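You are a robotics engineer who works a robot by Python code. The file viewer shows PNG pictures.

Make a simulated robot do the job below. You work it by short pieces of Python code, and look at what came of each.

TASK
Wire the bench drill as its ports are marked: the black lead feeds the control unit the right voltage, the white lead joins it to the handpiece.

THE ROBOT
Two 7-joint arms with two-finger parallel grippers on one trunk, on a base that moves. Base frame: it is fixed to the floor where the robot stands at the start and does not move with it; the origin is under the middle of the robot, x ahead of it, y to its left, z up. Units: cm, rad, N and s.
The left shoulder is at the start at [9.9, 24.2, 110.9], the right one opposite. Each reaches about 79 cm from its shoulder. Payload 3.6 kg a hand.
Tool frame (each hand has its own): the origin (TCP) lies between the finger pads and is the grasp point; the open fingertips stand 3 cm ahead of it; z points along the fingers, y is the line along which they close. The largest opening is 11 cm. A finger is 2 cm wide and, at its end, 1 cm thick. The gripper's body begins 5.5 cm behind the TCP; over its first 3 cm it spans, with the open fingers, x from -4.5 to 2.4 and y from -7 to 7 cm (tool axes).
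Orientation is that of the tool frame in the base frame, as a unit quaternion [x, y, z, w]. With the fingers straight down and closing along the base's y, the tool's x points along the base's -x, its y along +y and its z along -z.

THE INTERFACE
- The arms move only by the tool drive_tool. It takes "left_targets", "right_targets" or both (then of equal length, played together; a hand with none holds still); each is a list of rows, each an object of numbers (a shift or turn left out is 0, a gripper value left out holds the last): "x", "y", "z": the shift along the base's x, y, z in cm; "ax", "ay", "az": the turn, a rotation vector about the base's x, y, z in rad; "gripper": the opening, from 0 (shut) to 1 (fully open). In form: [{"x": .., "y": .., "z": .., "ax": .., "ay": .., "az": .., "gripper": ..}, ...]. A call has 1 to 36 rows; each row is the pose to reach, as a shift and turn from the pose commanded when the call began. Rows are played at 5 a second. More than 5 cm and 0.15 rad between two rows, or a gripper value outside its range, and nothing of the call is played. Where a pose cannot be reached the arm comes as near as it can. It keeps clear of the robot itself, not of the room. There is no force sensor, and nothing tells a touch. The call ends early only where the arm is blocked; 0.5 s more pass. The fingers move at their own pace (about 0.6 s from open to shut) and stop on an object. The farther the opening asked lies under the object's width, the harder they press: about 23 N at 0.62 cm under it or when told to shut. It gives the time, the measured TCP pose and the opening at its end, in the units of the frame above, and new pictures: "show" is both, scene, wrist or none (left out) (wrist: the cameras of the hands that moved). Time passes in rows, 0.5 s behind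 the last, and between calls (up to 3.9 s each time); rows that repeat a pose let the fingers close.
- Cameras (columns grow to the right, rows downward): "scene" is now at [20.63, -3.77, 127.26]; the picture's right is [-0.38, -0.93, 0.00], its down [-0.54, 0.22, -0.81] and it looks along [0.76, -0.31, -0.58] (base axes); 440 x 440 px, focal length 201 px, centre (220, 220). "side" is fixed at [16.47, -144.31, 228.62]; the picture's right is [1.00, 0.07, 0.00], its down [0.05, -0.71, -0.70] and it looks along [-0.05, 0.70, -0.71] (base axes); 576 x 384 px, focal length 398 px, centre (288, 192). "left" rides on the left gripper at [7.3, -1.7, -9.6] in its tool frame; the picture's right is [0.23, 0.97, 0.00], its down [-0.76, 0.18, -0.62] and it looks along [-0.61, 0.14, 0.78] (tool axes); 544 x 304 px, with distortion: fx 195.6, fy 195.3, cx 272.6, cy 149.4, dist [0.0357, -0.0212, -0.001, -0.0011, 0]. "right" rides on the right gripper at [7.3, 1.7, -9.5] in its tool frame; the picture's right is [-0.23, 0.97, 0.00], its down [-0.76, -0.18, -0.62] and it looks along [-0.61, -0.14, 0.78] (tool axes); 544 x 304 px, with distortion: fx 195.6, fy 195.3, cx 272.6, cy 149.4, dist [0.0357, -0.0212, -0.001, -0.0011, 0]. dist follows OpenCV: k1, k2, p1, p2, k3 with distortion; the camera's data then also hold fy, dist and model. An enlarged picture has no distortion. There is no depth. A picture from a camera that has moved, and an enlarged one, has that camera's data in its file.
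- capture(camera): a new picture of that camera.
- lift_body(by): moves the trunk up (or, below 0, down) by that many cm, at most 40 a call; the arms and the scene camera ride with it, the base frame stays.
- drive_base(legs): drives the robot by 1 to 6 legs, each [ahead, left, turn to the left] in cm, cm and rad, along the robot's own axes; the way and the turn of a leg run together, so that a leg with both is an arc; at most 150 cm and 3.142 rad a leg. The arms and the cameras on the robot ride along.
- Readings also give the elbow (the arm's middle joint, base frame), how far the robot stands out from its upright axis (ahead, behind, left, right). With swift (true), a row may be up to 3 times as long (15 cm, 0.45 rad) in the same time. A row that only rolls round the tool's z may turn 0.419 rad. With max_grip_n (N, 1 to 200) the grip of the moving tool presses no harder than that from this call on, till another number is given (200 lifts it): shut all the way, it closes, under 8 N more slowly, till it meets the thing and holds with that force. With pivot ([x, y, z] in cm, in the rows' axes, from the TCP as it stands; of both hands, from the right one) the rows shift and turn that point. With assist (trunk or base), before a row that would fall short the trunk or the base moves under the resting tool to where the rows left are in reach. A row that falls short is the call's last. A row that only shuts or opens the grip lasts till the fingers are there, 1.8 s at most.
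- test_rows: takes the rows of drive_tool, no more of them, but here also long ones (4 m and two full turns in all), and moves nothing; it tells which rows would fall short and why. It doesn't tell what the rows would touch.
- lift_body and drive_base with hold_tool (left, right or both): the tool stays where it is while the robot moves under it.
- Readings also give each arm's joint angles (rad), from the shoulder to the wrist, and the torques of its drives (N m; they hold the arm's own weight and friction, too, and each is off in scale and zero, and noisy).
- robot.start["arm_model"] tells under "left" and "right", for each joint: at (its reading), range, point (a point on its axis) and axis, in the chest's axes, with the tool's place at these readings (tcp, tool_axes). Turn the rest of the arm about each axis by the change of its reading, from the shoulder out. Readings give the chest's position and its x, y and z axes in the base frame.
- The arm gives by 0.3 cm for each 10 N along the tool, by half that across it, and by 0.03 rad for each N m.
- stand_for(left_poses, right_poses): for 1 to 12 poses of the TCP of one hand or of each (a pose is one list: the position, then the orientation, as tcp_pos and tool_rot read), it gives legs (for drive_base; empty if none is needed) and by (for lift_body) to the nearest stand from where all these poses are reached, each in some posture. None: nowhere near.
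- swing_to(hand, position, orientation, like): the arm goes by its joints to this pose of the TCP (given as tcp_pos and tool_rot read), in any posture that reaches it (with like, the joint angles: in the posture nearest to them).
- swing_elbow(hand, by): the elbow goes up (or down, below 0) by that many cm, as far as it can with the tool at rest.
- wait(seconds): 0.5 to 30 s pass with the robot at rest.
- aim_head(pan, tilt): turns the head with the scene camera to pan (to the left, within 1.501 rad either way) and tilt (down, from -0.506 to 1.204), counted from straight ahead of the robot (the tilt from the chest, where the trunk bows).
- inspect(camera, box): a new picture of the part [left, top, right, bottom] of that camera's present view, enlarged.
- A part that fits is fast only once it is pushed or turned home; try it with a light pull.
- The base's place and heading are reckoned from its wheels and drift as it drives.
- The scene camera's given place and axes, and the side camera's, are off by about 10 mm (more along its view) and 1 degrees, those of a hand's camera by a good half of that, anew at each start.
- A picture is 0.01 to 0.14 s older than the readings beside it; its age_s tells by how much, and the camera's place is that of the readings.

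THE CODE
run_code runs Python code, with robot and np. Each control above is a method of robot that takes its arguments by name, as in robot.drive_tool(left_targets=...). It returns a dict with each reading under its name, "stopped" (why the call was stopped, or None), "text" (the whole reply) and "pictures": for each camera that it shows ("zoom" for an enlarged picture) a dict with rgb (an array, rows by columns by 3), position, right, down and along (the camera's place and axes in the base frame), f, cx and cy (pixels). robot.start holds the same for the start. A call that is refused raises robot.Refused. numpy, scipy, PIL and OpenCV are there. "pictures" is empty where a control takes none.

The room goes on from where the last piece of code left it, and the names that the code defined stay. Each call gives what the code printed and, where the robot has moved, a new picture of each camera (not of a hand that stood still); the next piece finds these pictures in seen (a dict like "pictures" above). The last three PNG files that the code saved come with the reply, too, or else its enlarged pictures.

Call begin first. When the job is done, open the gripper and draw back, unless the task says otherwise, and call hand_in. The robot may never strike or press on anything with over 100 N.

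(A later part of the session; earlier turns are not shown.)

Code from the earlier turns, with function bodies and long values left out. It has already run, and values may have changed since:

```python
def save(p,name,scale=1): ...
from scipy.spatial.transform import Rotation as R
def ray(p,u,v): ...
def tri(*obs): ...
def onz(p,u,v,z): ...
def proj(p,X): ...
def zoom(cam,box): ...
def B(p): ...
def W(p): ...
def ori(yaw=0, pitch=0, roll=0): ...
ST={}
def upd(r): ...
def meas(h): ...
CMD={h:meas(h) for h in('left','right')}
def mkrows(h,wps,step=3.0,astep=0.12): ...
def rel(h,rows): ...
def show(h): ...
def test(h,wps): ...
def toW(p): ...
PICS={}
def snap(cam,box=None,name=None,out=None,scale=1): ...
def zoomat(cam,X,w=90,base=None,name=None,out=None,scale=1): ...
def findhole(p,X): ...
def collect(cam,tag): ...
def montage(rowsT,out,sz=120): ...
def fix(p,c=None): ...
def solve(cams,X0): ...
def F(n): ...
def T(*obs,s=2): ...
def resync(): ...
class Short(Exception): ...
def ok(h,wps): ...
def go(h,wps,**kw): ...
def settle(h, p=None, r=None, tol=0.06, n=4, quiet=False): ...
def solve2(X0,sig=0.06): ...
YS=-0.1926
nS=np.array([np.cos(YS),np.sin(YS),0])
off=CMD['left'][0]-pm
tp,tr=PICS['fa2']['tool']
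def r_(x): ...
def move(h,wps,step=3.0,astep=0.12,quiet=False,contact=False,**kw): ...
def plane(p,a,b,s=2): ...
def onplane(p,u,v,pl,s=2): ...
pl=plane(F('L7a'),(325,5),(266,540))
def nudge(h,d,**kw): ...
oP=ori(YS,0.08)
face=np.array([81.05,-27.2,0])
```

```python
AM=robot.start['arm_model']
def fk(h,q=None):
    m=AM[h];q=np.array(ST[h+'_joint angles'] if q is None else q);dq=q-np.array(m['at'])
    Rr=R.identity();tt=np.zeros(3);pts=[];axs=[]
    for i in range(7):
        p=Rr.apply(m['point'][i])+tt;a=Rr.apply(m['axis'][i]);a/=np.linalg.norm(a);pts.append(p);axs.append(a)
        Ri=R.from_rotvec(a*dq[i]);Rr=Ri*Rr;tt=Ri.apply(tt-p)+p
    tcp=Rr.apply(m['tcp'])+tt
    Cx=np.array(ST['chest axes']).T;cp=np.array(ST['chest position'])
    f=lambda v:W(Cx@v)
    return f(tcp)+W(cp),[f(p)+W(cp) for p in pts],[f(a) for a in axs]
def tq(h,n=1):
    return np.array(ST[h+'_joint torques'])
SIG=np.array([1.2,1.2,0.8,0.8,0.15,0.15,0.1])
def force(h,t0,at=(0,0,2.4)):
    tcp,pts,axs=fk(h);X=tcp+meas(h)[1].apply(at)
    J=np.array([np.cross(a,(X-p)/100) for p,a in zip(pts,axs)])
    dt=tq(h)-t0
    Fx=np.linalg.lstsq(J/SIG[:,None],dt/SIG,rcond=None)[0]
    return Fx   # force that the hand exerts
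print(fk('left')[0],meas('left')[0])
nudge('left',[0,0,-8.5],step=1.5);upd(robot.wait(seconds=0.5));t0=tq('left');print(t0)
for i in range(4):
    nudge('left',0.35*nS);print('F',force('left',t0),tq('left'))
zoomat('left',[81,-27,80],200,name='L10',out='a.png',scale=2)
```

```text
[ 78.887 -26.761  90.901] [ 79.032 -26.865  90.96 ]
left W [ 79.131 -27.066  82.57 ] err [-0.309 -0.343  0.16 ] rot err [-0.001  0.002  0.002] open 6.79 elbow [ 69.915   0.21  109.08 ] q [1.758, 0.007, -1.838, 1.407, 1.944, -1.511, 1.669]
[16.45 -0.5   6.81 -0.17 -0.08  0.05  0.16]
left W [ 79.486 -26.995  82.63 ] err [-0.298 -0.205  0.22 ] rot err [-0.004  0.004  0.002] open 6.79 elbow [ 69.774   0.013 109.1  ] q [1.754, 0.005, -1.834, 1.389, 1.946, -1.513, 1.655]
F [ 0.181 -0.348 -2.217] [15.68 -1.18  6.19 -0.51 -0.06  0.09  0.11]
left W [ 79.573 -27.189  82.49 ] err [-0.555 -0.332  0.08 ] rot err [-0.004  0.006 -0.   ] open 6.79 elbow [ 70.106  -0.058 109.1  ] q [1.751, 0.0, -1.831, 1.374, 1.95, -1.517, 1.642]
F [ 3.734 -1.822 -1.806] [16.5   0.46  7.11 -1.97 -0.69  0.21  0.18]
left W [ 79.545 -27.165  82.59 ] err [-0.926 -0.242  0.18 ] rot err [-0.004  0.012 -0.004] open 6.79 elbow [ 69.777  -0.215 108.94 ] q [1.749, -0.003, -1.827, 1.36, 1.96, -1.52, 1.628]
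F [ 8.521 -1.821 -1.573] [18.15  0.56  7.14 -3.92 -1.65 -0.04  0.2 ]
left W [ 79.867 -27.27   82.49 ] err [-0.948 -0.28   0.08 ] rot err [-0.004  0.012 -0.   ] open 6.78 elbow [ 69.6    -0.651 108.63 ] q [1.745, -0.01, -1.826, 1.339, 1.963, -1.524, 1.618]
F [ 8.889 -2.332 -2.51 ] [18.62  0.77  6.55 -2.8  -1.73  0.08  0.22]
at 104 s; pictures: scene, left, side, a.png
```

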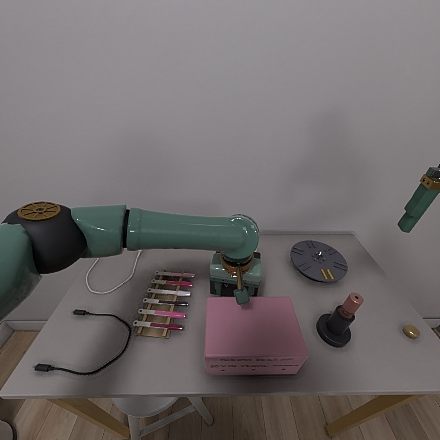

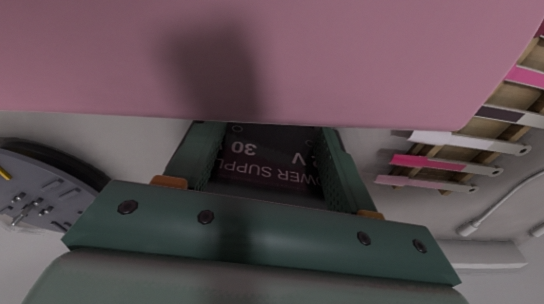

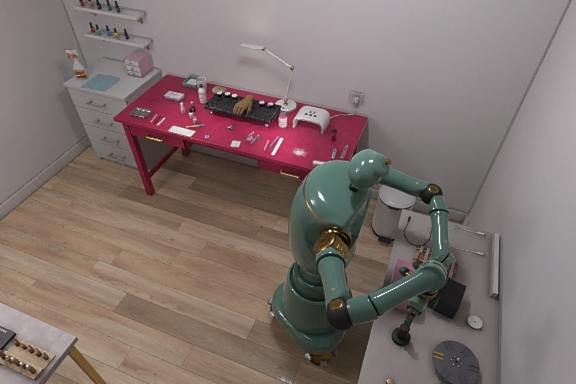

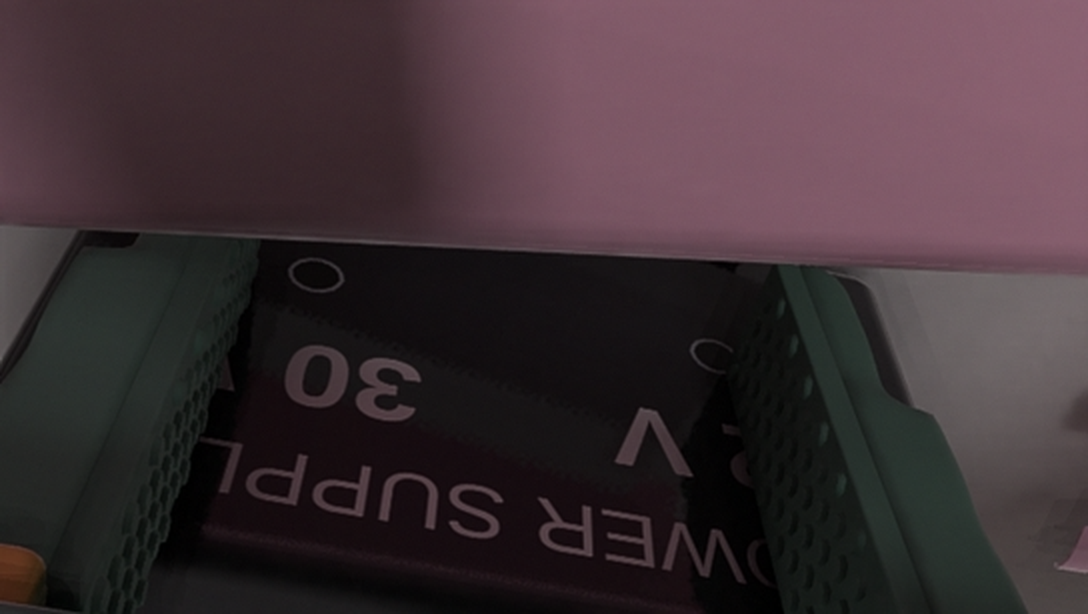

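```python
dirp=np.array([np.cos(0.25),np.sin(0.25),0])
for i in range(5):
    nudge('left',0.5*dirp);f=force('left',t0);print('F',f)
    if np.linalg.norm(f[:2])>16: print('too hard');break
nudge('left',-1.6*nS)
nudge('left',[0,0,12]);upd(robot.wait(seconds=0.5))
snap('left',name='L11',out='c.png',scale=2)
zoomat('left',[84,-27,80],200,name='L11a',out='a.png',scale=2)
```

```text
left W [ 80.333 -27.084  82.53 ] err [-0.965 -0.217  0.12 ] rot err [-0.004  0.016 -0.   ] open 6.78 elbow [ 69.81   -0.112 108.61 ] q [1.744, -0.009, -1.822, 1.325, 1.969, -1.525, 1.602]
F [ 9.152 -1.866 -1.198]
left W [ 80.922 -26.852  82.61 ] err [-0.861 -0.109  0.2  ] rot err [-0.002  0.012  0.002] open 6.81 elbow [ 69.773  -0.456 108.71 ] q [1.738, -0.01, -1.819, 1.302, 1.97, -1.529, 1.583]
F [ 9.959 -2.663 -2.436]
left W [ 81.474 -26.819  82.45 ] err [-0.793 -0.199  0.04 ] rot err [-0.002  0.012 -0.   ] open 6.76 elbow [ 69.672  -0.537 108.54 ] q [1.735, -0.01, -1.815, 1.283, 1.972, -1.531, 1.564]
F [ 9.544 -2.141 -3.039]
left W [ 81.972 -26.738  82.53 ] err [-0.781 -0.242  0.12 ] rot err [-0.002  0.012 -0.   ] open 6.79 elbow [ 69.84   -0.436 108.77 ] q [1.731, -0.012, -1.81, 1.26, 1.974, -1.534, 1.545]
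F [ 8.845 -1.9   -0.701]
left W [ 82.299 -26.467  82.63 ] err [-0.937 -0.095  0.22 ] rot err [-0.004  0.014 -0.005] open 6.79 elbow [ 69.78   -0.225 108.19 ] q [1.73, -0.012, -1.806, 1.244, 1.977, -1.538, 1.527]
F [ 9.356 -1.588 -1.411]
left W [ 80.995 -26.02   82.73 ] err [-0.671  0.046  0.32 ] rot err [-0.005  0.001 -0.001] open 6.79 elbow [ 69.926   0.785 108.73 ] q [1.744, 0.021, -1.82, 1.347, 1.948, -1.52, 1.599]
left W [ 81.269 -26.357  94.6  ] err [-0.397 -0.292  0.19 ] rot err [-0.005  0.002  0.002] open 6.79 elbow [ 69.6    1.16 116.08] q [1.97, 0.04, -1.726, 1.377, 2.225, -1.709, 1.648]
at 109 s; pictures: scene, left, side, c.png, a.png
```

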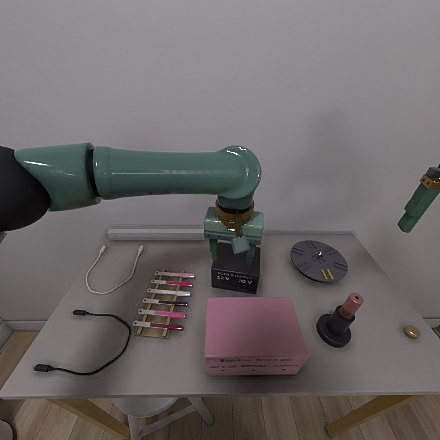

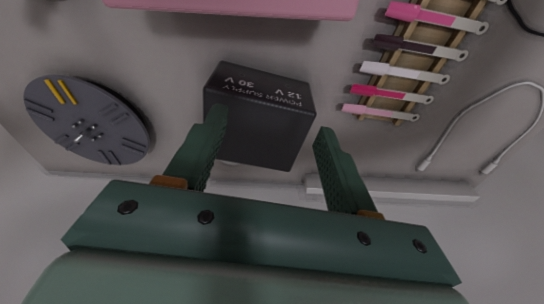

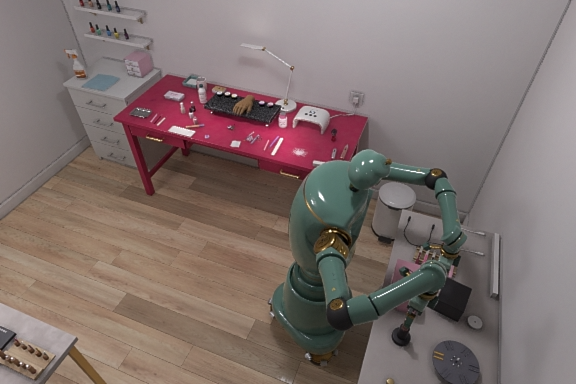

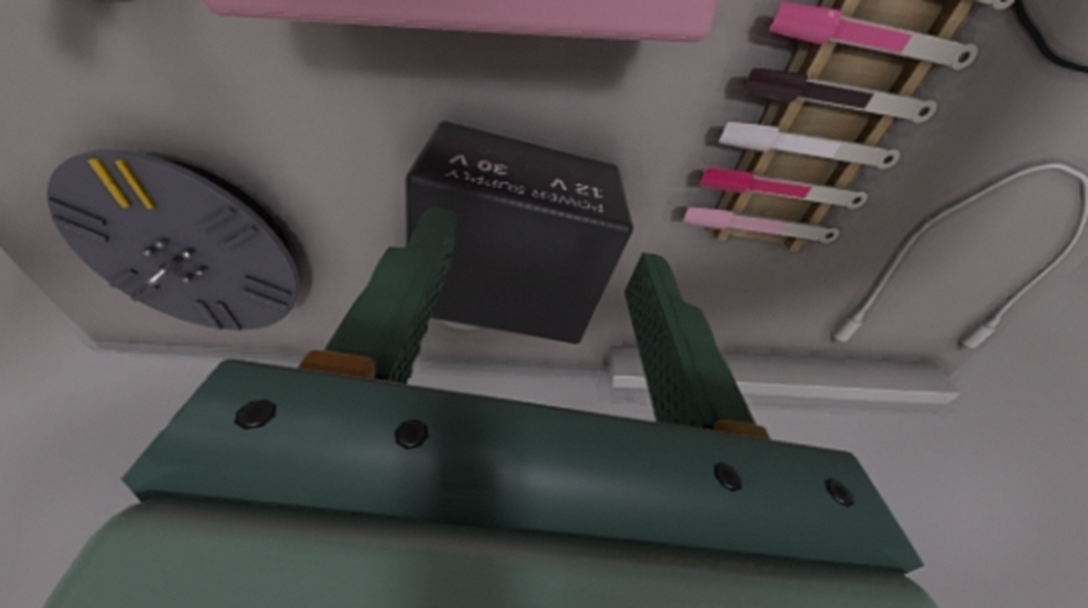

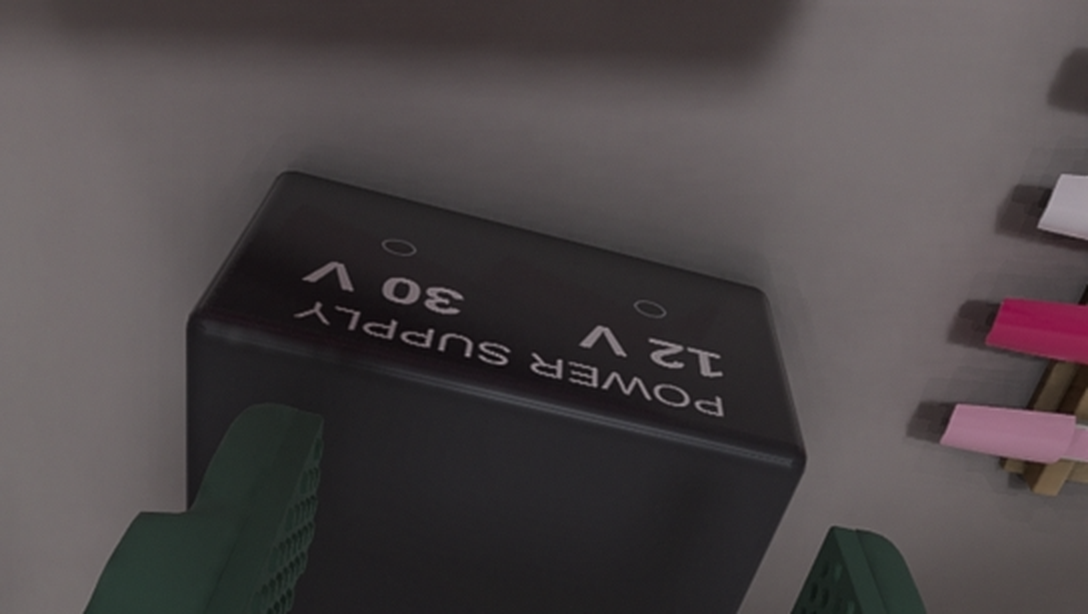

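```python
def supply_pose(p,a30,a12,z=79.35):
    A=onz(p,a30[0]/2,a30[1]/2,z);Bq=onz(p,a12[0]/2,a12[1]/2,z);t=Bq-A;L=np.linalg.norm(t);t/=L;n=np.array([t[1],-t[0],0])
    C=(A+Bq)/2+5.4*n;print('30V',A,'12V',Bq,'sep',L,'yaw',np.arctan2(n[1],n[0]),'centre',C);return A,C,n,t
_=supply_pose(F('L9'),(492,173),(595,198))
A30,C1,n1,t1=supply_pose(F('L11a'),(399,247),(650,309))
go('left',[((80,-8,100),ori(-0.6,0),0.3),((72,10,100),ori(-0.6,0))])
y1=np.arctan2(n1[1],n1[0])
oR=ori(y1-np.pi/2,-0.08)
ps=C1-(6.4+2.2)*t1;ps[2]=0
resync()
go('right',[((80,-45,106),ori(-1.0,0),0.55),(ps+[0,0,92],oR)])
settle('right',ps+[0,0,91],oR)
snap('right',name='R4',out='c.png',scale=2)
```

```text
30V [ 80.233 -29.948  79.35 ] 12V [ 81.403 -24.145  79.35 ] sep 5.919567818063618 yaw -0.19896324658286424 centre [ 86.111 -28.114  79.35 ]
30V [ 82.662 -30.48   79.35 ] 12V [ 83.824 -24.686  79.35 ] sep 5.909015239745155 yaw -0.19788685257219715 centre [ 88.538 -28.645  79.35 ]
left W [ 71.697   9.754 100.43 ] err [-0.303 -0.246  0.43 ] rot err [-0.004 -0.001  0.006] open 3.27 elbow [ 51.663  30.464 115.3  ] q [2.122, 1.201, -1.667, 2.114, 2.485, -2.077, 1.025]
right W [ 86.988 -37.199  91.68 ] err [ 0.141 -0.122 -0.32 ] rot err [-0.001 -0.001 -0.001] open 6.0 elbow [ 66.825 -59.895 110.14 ] q [1.756, 0.564, -1.527, 1.487, -2.154, 1.843, -1.026]
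settled [ 86.836 -37.285  90.97 ] err [-0.012 -0.208 -0.03 ] [-0.001 -0.004  0.002] cmd off [-0.056  0.206  0.272]
at 119 s; pictures: scene, right, left, side, c.png
```

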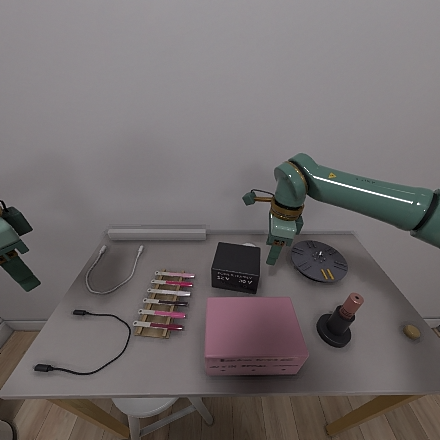

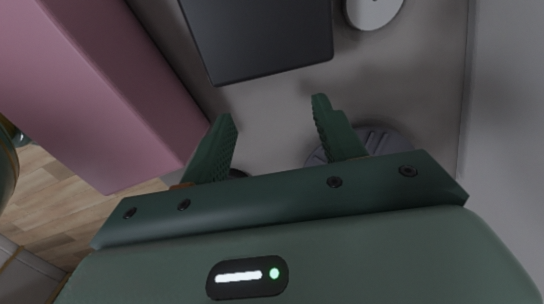

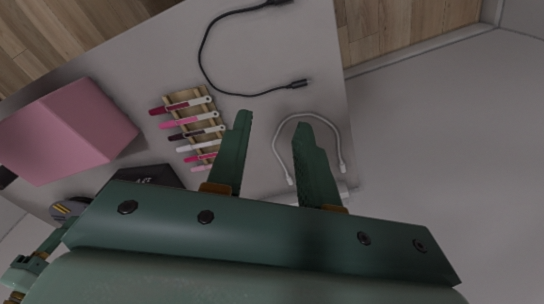

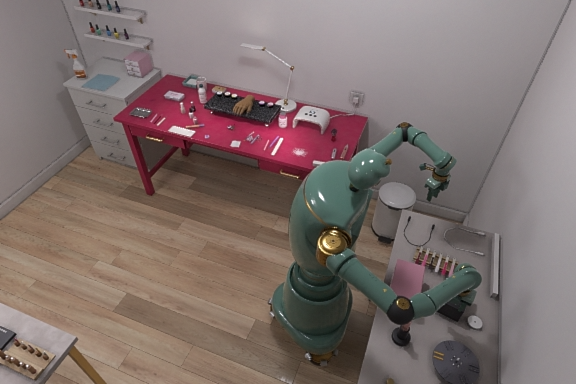

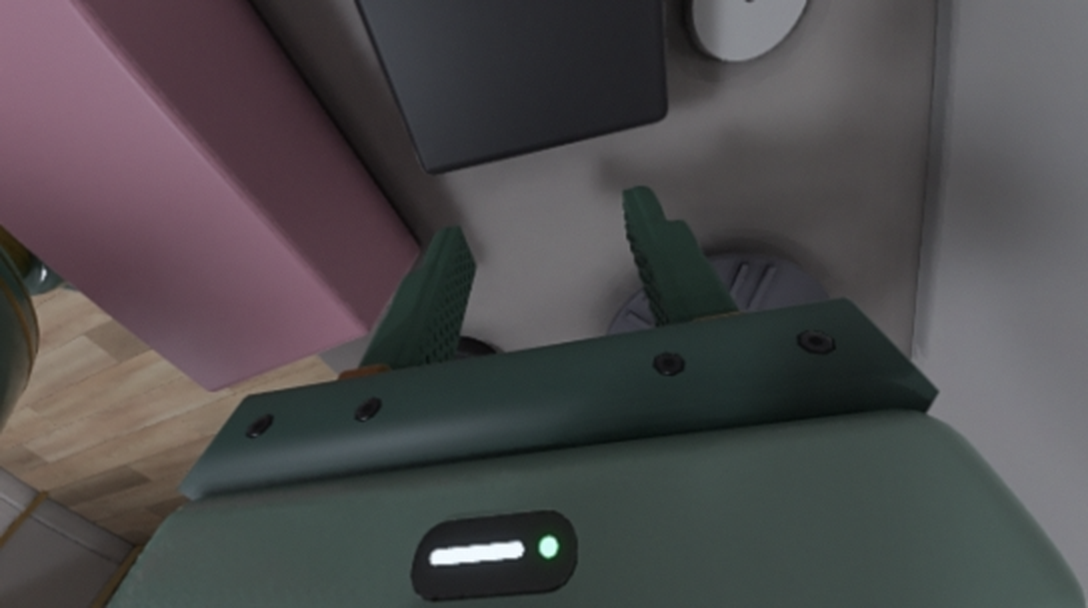

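```python
print([onz(F('R4'),u/2,v/2,84.2) for u,v in[(428,174),(667,119)]])
nudge('right',[0,0,-8.5],step=1.5);upd(robot.wait(seconds=0.5));t0r=tq('right')
offr=CMD['right'][0]-meas('right')[0]
def nt(y): return np.array([np.cos(y),np.sin(y),0]),np.array([-np.sin(y),np.cos(y),0])
Ca=np.array([88.54,-28.65,82.5]);Cb=np.array([89.25,-26.1,82.5])
for s in np.linspace(0,1,7):
    y=y1+s*(-0.36-y1);n_,t_=nt(y)
    move('right',[(Ca+s*(Cb-Ca)-(7.1+0.5*(s==0))*t_+offr,ori(y-np.pi/2,-0.08))],step=1.0)
    f=force('right',t0r);print('F',f)
    if np.linalg.norm(f[:2])>18: print('too hard');break
nudge('right',-1.8*t_)
nudge('right',[0,0,12])
go('right',[((80,-48,104),ori(-1.2,0))])
go('left',[((80,-10,100),ori(-0.4,0)),((82,-24,94),ori(-0.36,0.05))]);upd(robot.wait(seconds=0.5))
snap('left',name='L12',out='c.png',scale=2)
zoomat('left',[84,-25,80],200,name='L12a',out='a.png',scale=2)
```

```text
[array([ 82.295, -33.857,  84.2  ]), array([ 92.57 , -35.966,  84.2  ])]
right W [ 86.892 -37.372  82.52 ] err [ 0.101 -0.501 -0.252] rot err [-0.001 -0.004  0.002] open 6.0 elbow [ 66.019 -59.336 105.33 ] q [1.583, 0.552, -1.552, 1.442, -2.204, 1.663, -0.976]
right W [ 86.865 -36.194  82.4  ] err [-0.085 -0.574 -0.342] rot err [-0.003 -0.002  0.002] open 6.0 elbow [ 67.04  -58.689 105.08 ] q [1.583, 0.518, -1.553, 1.424, -2.21, 1.663, -0.962]
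F [ 0.168  1.856 -0.078]
right W [ 86.955 -35.346  82.45 ] err [-0.025 -0.682 -0.292] rot err [-0.007  0.006  0.   ] open 6.0 elbow [ 66.934 -57.814 105.17 ] q [1.581, 0.496, -1.553, 1.414, -2.215, 1.672, -0.925]
F [ 1.827  7.687 -0.557]
right W [ 86.83  -34.841  82.44 ] err [-0.082 -0.647 -0.302] rot err [-0.008  0.003 -0.001] open 6.0 elbow [ 67.292 -57.649 104.85 ] q [1.581, 0.485, -1.55, 1.414, -2.224, 1.676, -0.887]
F [ 2.052  7.52  -0.385]
right W [ 86.879 -34.431  82.52 ] err [ 0.034 -0.713 -0.222] rot err [-0.008  0.006  0.004] open 6.0 elbow [ 67.605 -57.361 104.97 ] q [1.58, 0.471, -1.548, 1.408, -2.229, 1.679, -0.855]
F [ 2.107  7.638 -0.686]
right W [ 86.663 -33.827  82.44 ] err [-0.116 -0.589 -0.302] rot err [-0.009 -0.002  0.001] open 6.0 elbow [ 67.674 -56.987 104.89 ] q [1.578, 0.466, -1.545, 1.417, -2.239, 1.679, -0.813]
F [ 2.419  7.614 -0.535]
right W [ 86.646 -33.333  82.52 ] err [-0.07  -0.58  -0.222] rot err [-0.007  0.006  0.001] open 6.0 elbow [ 67.411 -56.615 104.23 ] q [1.566, 0.452, -1.522, 1.419, -2.267, 1.707, -0.787]
F [ 2.47   8.401 -0.732]
right W [ 86.552 -32.788  82.42 ] err [-0.102 -0.525 -0.322] rot err [-0.008 -0.     0.001] open 6.0 elbow [ 67.548 -56.222 104.37 ] q [1.562, 0.443, -1.518, 1.421, -2.278, 1.709, -0.747]
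F [ 2.885  7.859 -0.795]
right W [ 85.958 -34.197  82.61 ] err [-0.062 -0.249 -0.132] rot err [ 0.003 -0.003 -0.001] open 6.0 elbow [ 67.265 -57.989 104.39 ] q [1.555, 0.497, -1.513, 1.48, -2.276, 1.695, -0.74]
right W [ 86.027 -34.146  94.54 ] err [ 0.007 -0.198 -0.202] rot err [ 0.003 -0.003 -0.001] open 6.0 elbow [ 67.457 -58.621 110.81 ] q [1.798, 0.513, -1.496, 1.518, -2.171, 1.904, -0.812]
right W [ 80.074 -48.219 104.11 ] err [ 0.074 -0.219  0.11 ] rot err [ 0.004  0.003 -0.005] open 6.0 elbow [ 59.309 -68.206 118.59 ] q [2.159, 0.897, -1.67, 1.758, -2.035, 2.115, -1.794]
left W [ 81.803 -23.946  93.77 ] err [-0.197  0.054 -0.23 ] rot err [ 0.002  0.005 -0.003] open 3.27 elbow [ 69.939   3.275 115.2  ] q [1.941, 0.101, -1.71, 1.398, 2.238, -1.742, 1.449]
at 134 s; pictures: scene, right, left, side, c.png, a.png
```

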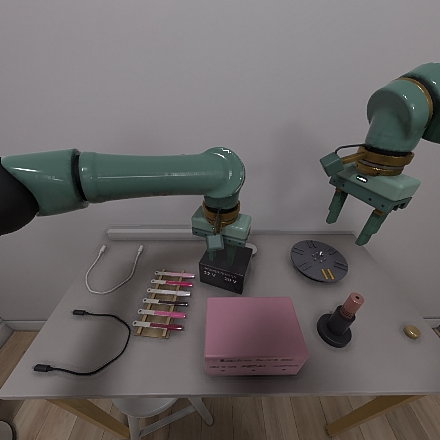

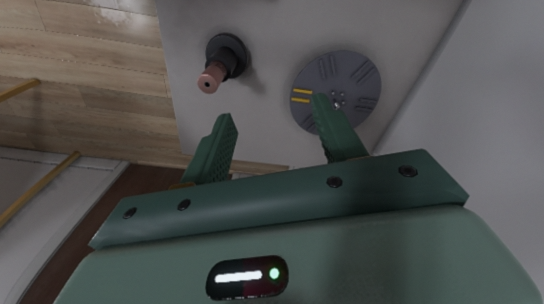

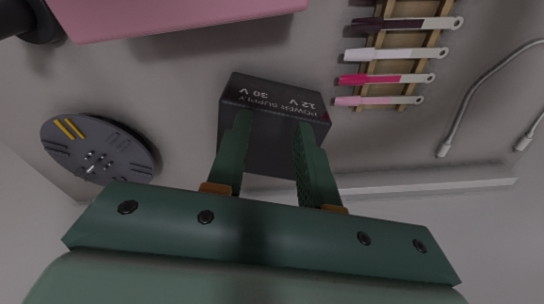

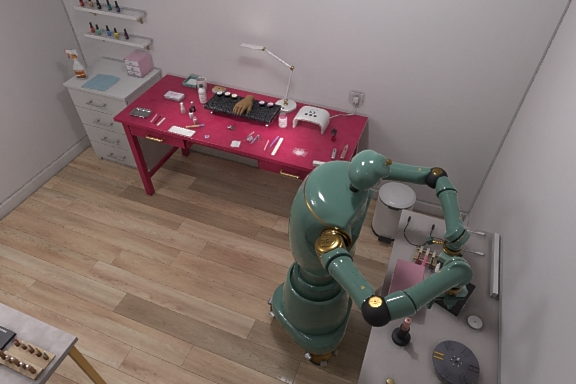

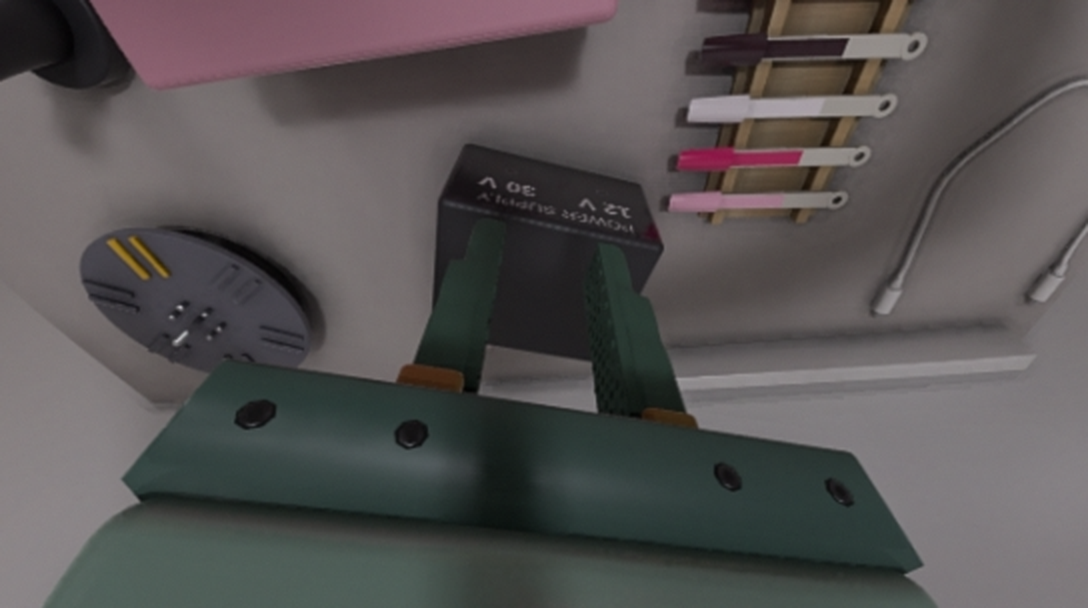

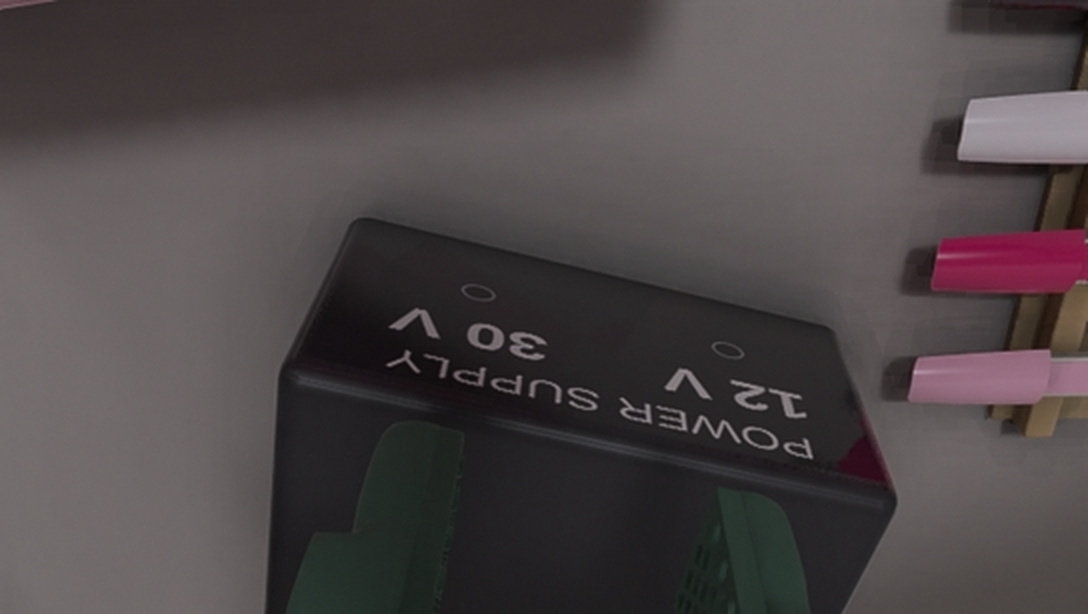

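```python
A30,C1,n1,t1=supply_pose(F('L12a'),(478,293),(728,350))
print('shift',np.linalg.norm((C1-[86.11,-28.11,0])[:2]))
go('left',[((80.5,-24,92),ori(-0.35,0.1)),((80.5,-25.5,87),ori(-0.35,0.1))],step=2);upd(robot.wait(seconds=0.5))
snap('left',name='L13',out='c.png',scale=2)
zoomat('left',[84,-25,80],150,name='L13a',out='a.png',scale=2)
go('left',[((79,-22,94),ori(-0.6,0.0)),((79,-19,91),ori(-1.1,0.0))],step=2);upd(robot.wait(seconds=0.5))
zoomat('left',[84,-25,80],150,name='L14a',out='b.png',scale=2)
```

```text
30V [ 83.352 -26.569  79.35 ] 12V [ 85.421 -21.005  79.35 ] sep 5.935615310268667 yaw -0.3559834779065424 centre [ 89.448 -25.669  79.35 ]
shift 4.1355056530505845
left W [ 80.477 -25.305  86.59 ] err [-0.023  0.195 -0.41 ] rot err [ 0.003  0.007 -0.003] open 3.27 elbow [ 69.808   2.499 110.78 ] q [1.813, 0.08, -1.768, 1.454, 2.005, -1.592, 1.501]
left W [ 78.74  -18.864  90.55 ] err [-0.26   0.136 -0.45 ] rot err [-0.002  0.005 -0.001] open 3.27 elbow [ 69.272   8.848 110.79 ] q [1.805, 0.278, -1.627, 1.627, 2.162, -1.836, 0.819]
at 138 s; pictures: scene, left, side, c.png, a.png, b.png
```

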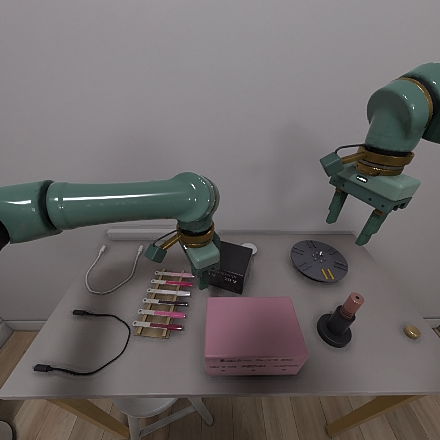

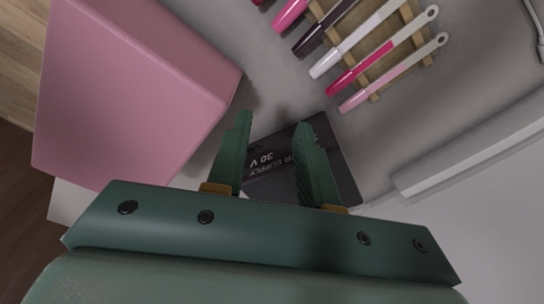

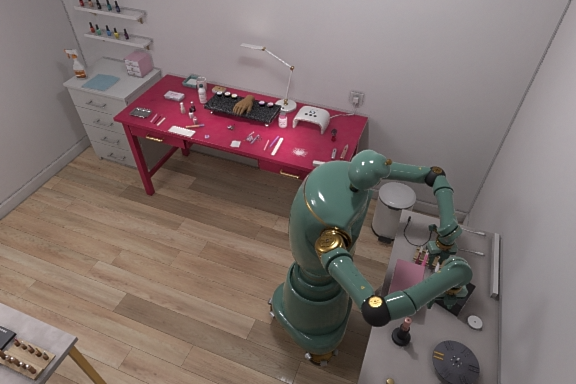

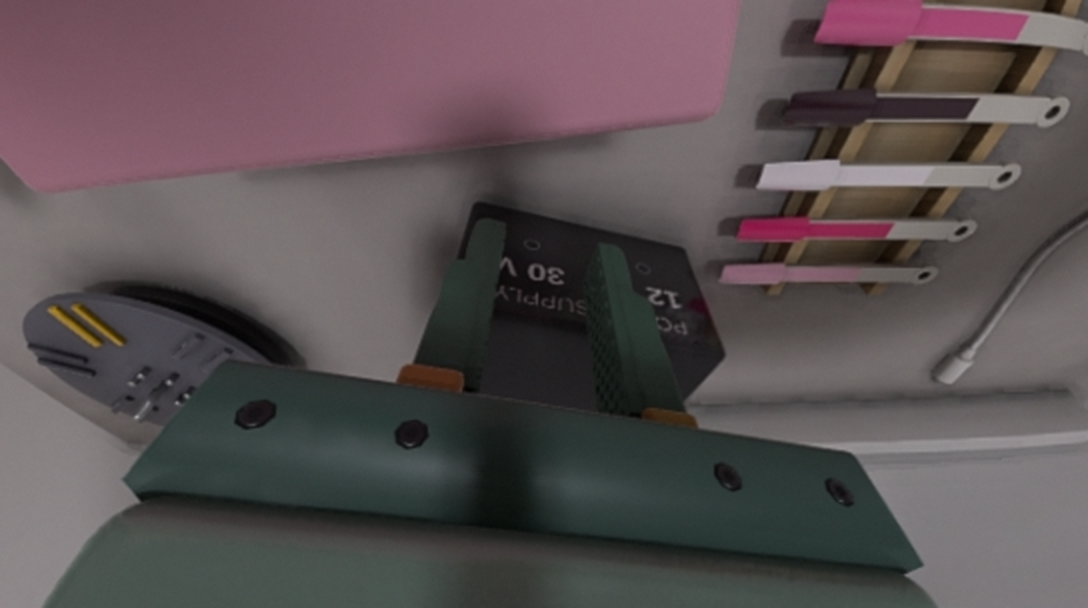

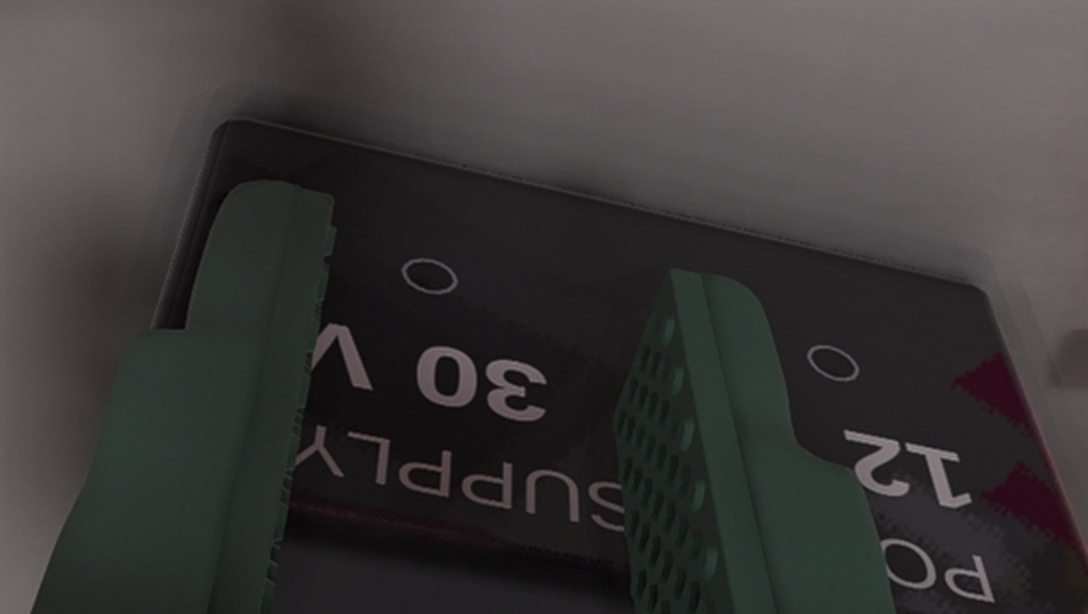

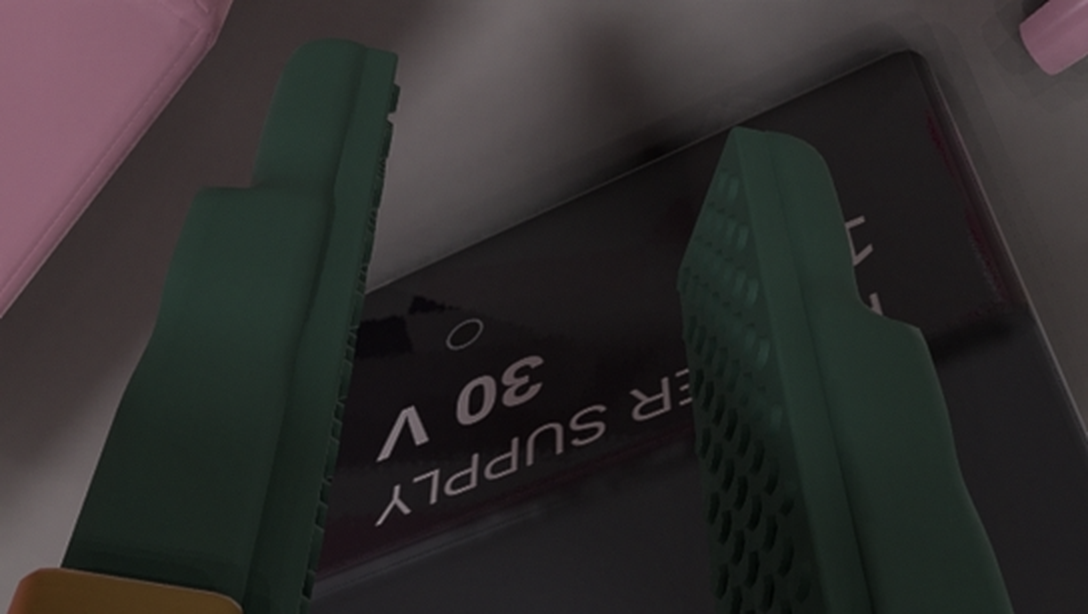

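```python
P30=T(('L12a',478,293),('L13a',430,276),('L14a',464,335));print('30V',P30)
P12=T(('L12a',728,350),('L13a',833,363));print('12V',P12)
print(T(('L12a',478,293),('L13a',430,276)))
oG=ori(1.5,0.05)
print(ok('left',[((79,-5,96),ori(0,0)),((77.4,11.8,90),oG),((77.4,11.8,79),oG)]))
go('left',[((79,-5,96),ori(0,0)),((77.4,11.0,88),ori(1.3,0.05))]);upd(robot.wait(seconds=0.5))
snap('left',name='L15',out='c.png',scale=2)
zoomat('left',[77.4,12,76.4],90,name='L15a',out='a.png',scale=2)
```

```text
30V (array([ 83.345, -26.592,  79.236]), [0.05, 0.03, 0.08])
12V (array([ 85.531, -21.017,  79.15 ]), [0.03, 0.03])
(array([ 83.429, -26.61 ,  79.164]), [0.01, 0.01])
True
left W [77.256 11.227 87.64 ] err [-0.144  0.227 -0.36 ] rot err [-0.006  0.005 -0.002] open 3.27 elbow [ 55.617  28.656 114.6  ] q [2.065, 1.056, -2.061, 1.911, 2.04, -1.567, 2.583]
at 144 s; pictures: scene, left, side, c.png, a.png
```

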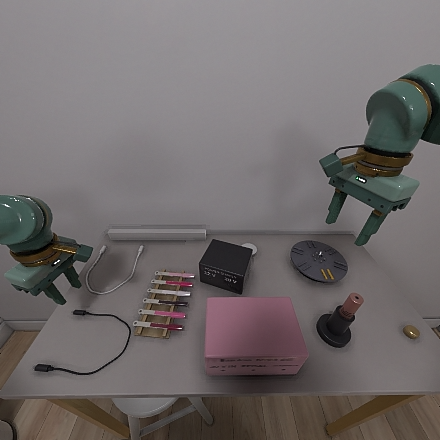

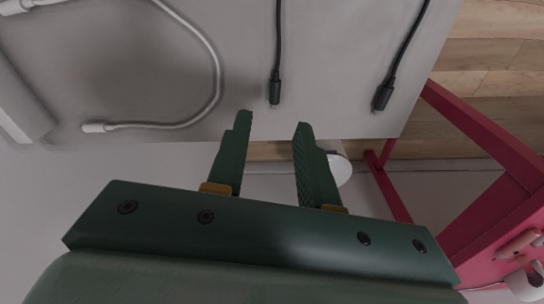

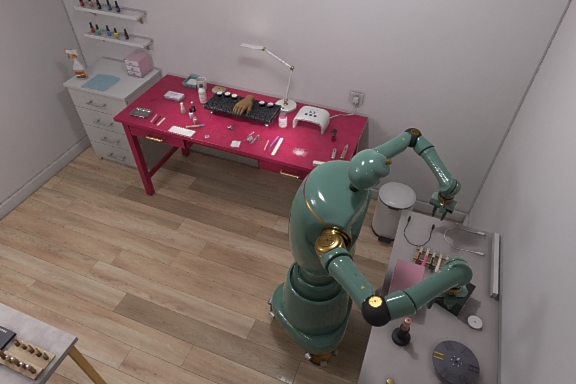

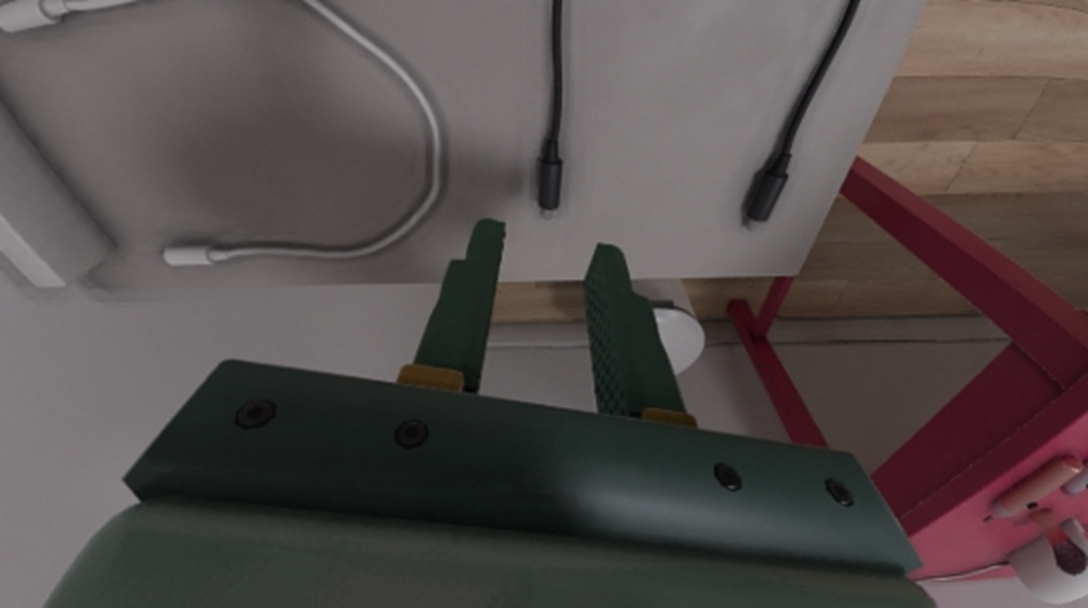

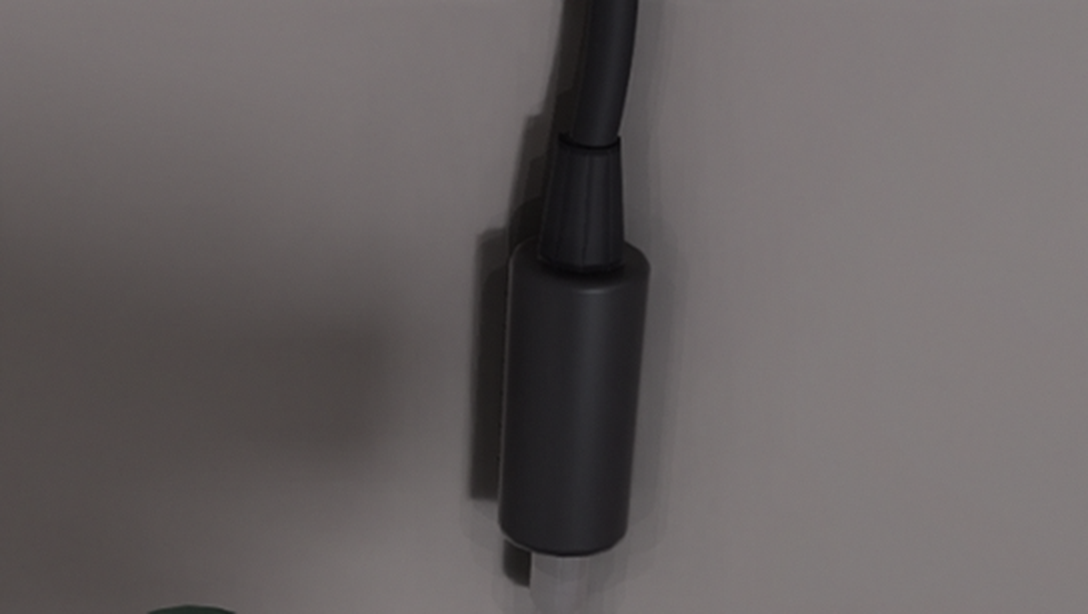

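```python
p=F('L15a');bk=onz(p,580/2,262/2,76.42);fr=onz(p,563/2,528/2,76.42);print(bk,fr,np.linalg.norm(fr-bk))
ax=(fr-bk)/np.linalg.norm(fr-bk);yg=np.arctan2(ax[1],ax[0]);print(yg)
oG=ori(yg,0.04)
gp=(bk+fr)/2-0.15*ax
tcpG=gp-oG.apply([0,0,2.5]);print(tcpG)
offl=CMD['left'][0]-meas('left')[0]
go('left',[(tcpG+[0,0,3]+offl,oG,0.3)],step=2)
settle('left',tcpG+[0,0,0.8],oG) if False else None
nudge('left',tcpG+[0,0,0.9]-meas('left')[0],step=1)
settle('left',tcpG+[0,0,0.8],oG)
t0=tq('left')
snap('left',[210,90,330,158],name='L16a',out='a.png',scale=2)
```

```text
[77.19  11.161 76.42 ] [77.43  13.692 76.42 ] 2.5424860869313384
1.476348653974813
[77.286 12.177 78.918]
left W [77.108 11.996 81.88 ] err [-0.31   0.04  -0.378] rot err [-0.003  0.004 -0.001] open 3.27 elbow [ 56.396  28.225 112.33 ] q [1.932, 1.042, -2.087, 1.855, 1.908, -1.421, 2.69]
left W [77.465 12.13  79.74 ] err [-0.132 -0.008 -0.456] rot err [-0.006  0.004 -0.003] open 3.27 elbow [ 56.875  28.008 111.31 ] q [1.878, 1.021, -2.086, 1.817, 1.864, -1.368, 2.663]
settled [77.301 12.229 79.78 ] err [0.015 0.052 0.062] [-0.004  0.003 -0.003] cmd off [ 0.134 -0.133  0.472]
at 150 s; pictures: scene, left, side, a.png
```

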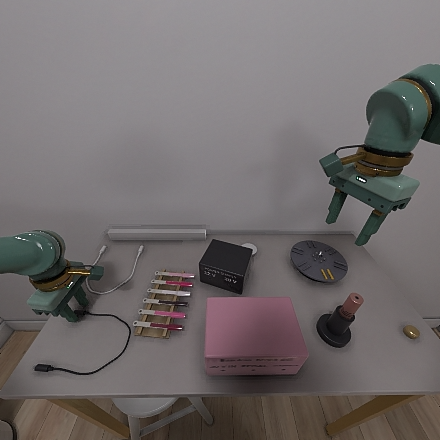

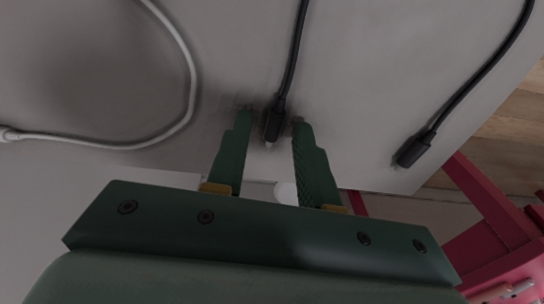

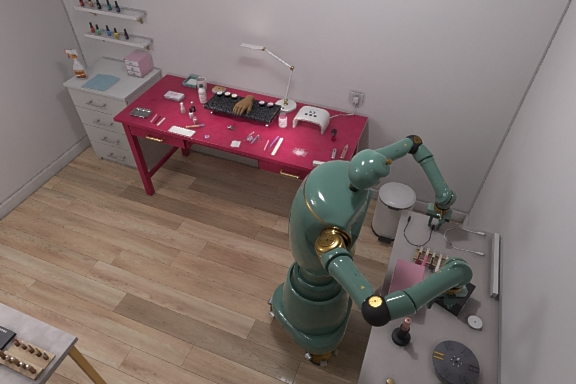

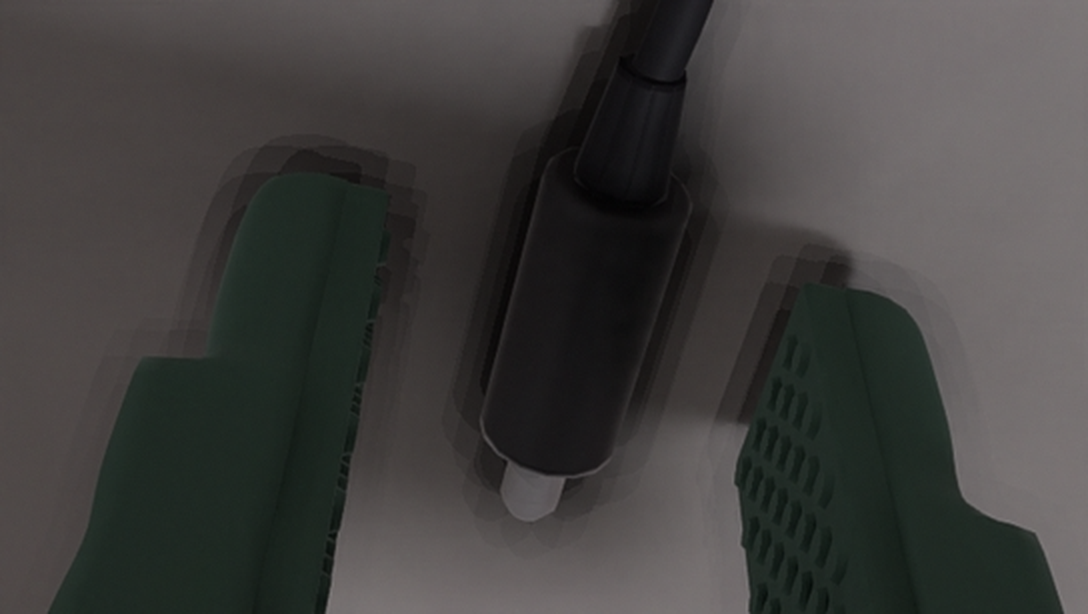

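```python
print(T(('L15a',580,262),('L16a',621,186)),T(('L15a',563,528),('L16a',547,438)))
tp,tr=meas('left');print(tr.inv().apply(onz(F('L16a'),621/2,186/2,76.42)-tp),tr.inv().apply(onz(F('L16a'),547/2,438/2,76.42)-tp))
for i in range(6):
    nudge('left',[0,0,-0.2],quiet=True);pm=meas('left')[0];f=force('left',t0);print(pm,pm-CMD['left'][0],f)
    if f[2]<-5 or pm[2]<78.7: break
```

```text
(array([77.184, 11.493, 75.543]), [0.02, 0.02]) (array([77.457, 14.003, 75.833]), [0.01, 0.01])
[ 1.351 -0.08   3.314] [-1.232 -0.091  3.406]
[77.426 12.119 79.62 ] [ 0.005  0.075 -0.37 ] [ 0.771  0.038 -1.271]
[77.396 12.079 79.4  ] [-0.025  0.035 -0.39 ] [ 0.557  0.187 -1.852]
[77.3   12.197 79.26 ] [-0.121  0.153 -0.33 ] [ 0.668  0.132 -1.338]
[77.397 12.184 79.16 ] [-0.024  0.14  -0.23 ] [ 1.178  0.076 -1.834]
[77.379 12.283 78.98 ] [-0.042  0.239 -0.21 ] [ 1.03   0.254 -1.545]
[77.37 12.28 78.97] [-0.051  0.236 -0.02 ] [ 0.733 -1.049 -9.606]
at 153 s; pictures: scene, left, side
```

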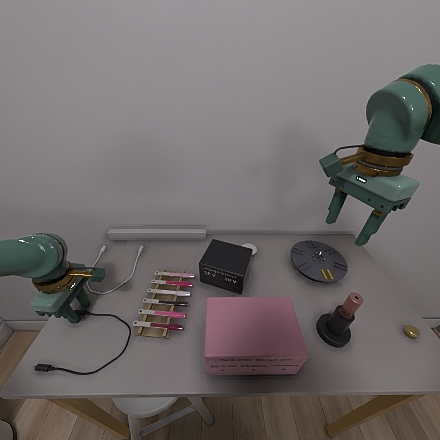

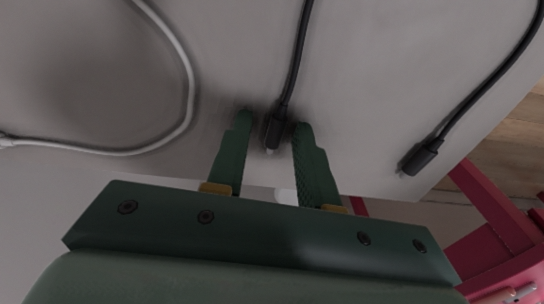

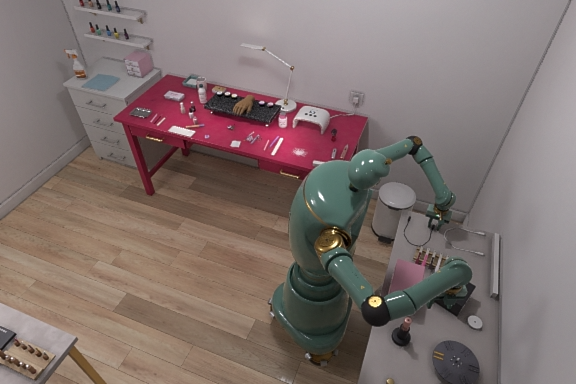

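```python
nudge('left',np.array([0,0,0.33])-0.15*ax+[-0.05,0,0]);print(force('left',t0))
def grip(h,g,n=3,**kw): return move(h,[(None,None,g)]*n,**kw)
grip('left',0.0,4)
snap('left',[210,90,330,158],name='L17a',out='a.png',scale=2)
nudge('left',[0,0,3],step=1);upd(robot.wait(seconds=0.5))
snap('left',[210,90,330,158],name='L17b',out='b.png',scale=2)
```

```text
left W [77.481 12.218 78.94 ] err [ 0.124  0.323 -0.38 ] rot err [-0.004  0.003 -0.003] open 3.29 elbow [ 56.989  27.937 110.85 ] q [1.859, 1.018, -2.084, 1.813, 1.841, -1.349, 2.667]
[-1.092 -0.992 -2.666]
left W [77.33  11.873 79.19 ] err [-0.026 -0.022 -0.13 ] rot err [-0.004  0.003 -0.003] open 1.11 elbow [ 56.989  27.937 110.85 ] q [1.859, 1.018, -2.084, 1.817, 1.841, -1.351, 2.67]
left W [77.249 12.047 82.07 ] err [-0.107  0.153 -0.25 ] rot err [-0.004  0.003 -0.003] open 1.11 elbow [ 56.105  28.37  112.25 ] q [1.929, 1.047, -2.072, 1.857, 1.909, -1.431, 2.691]
at 156 s; pictures: scene, left, side, a.png, b.png
```

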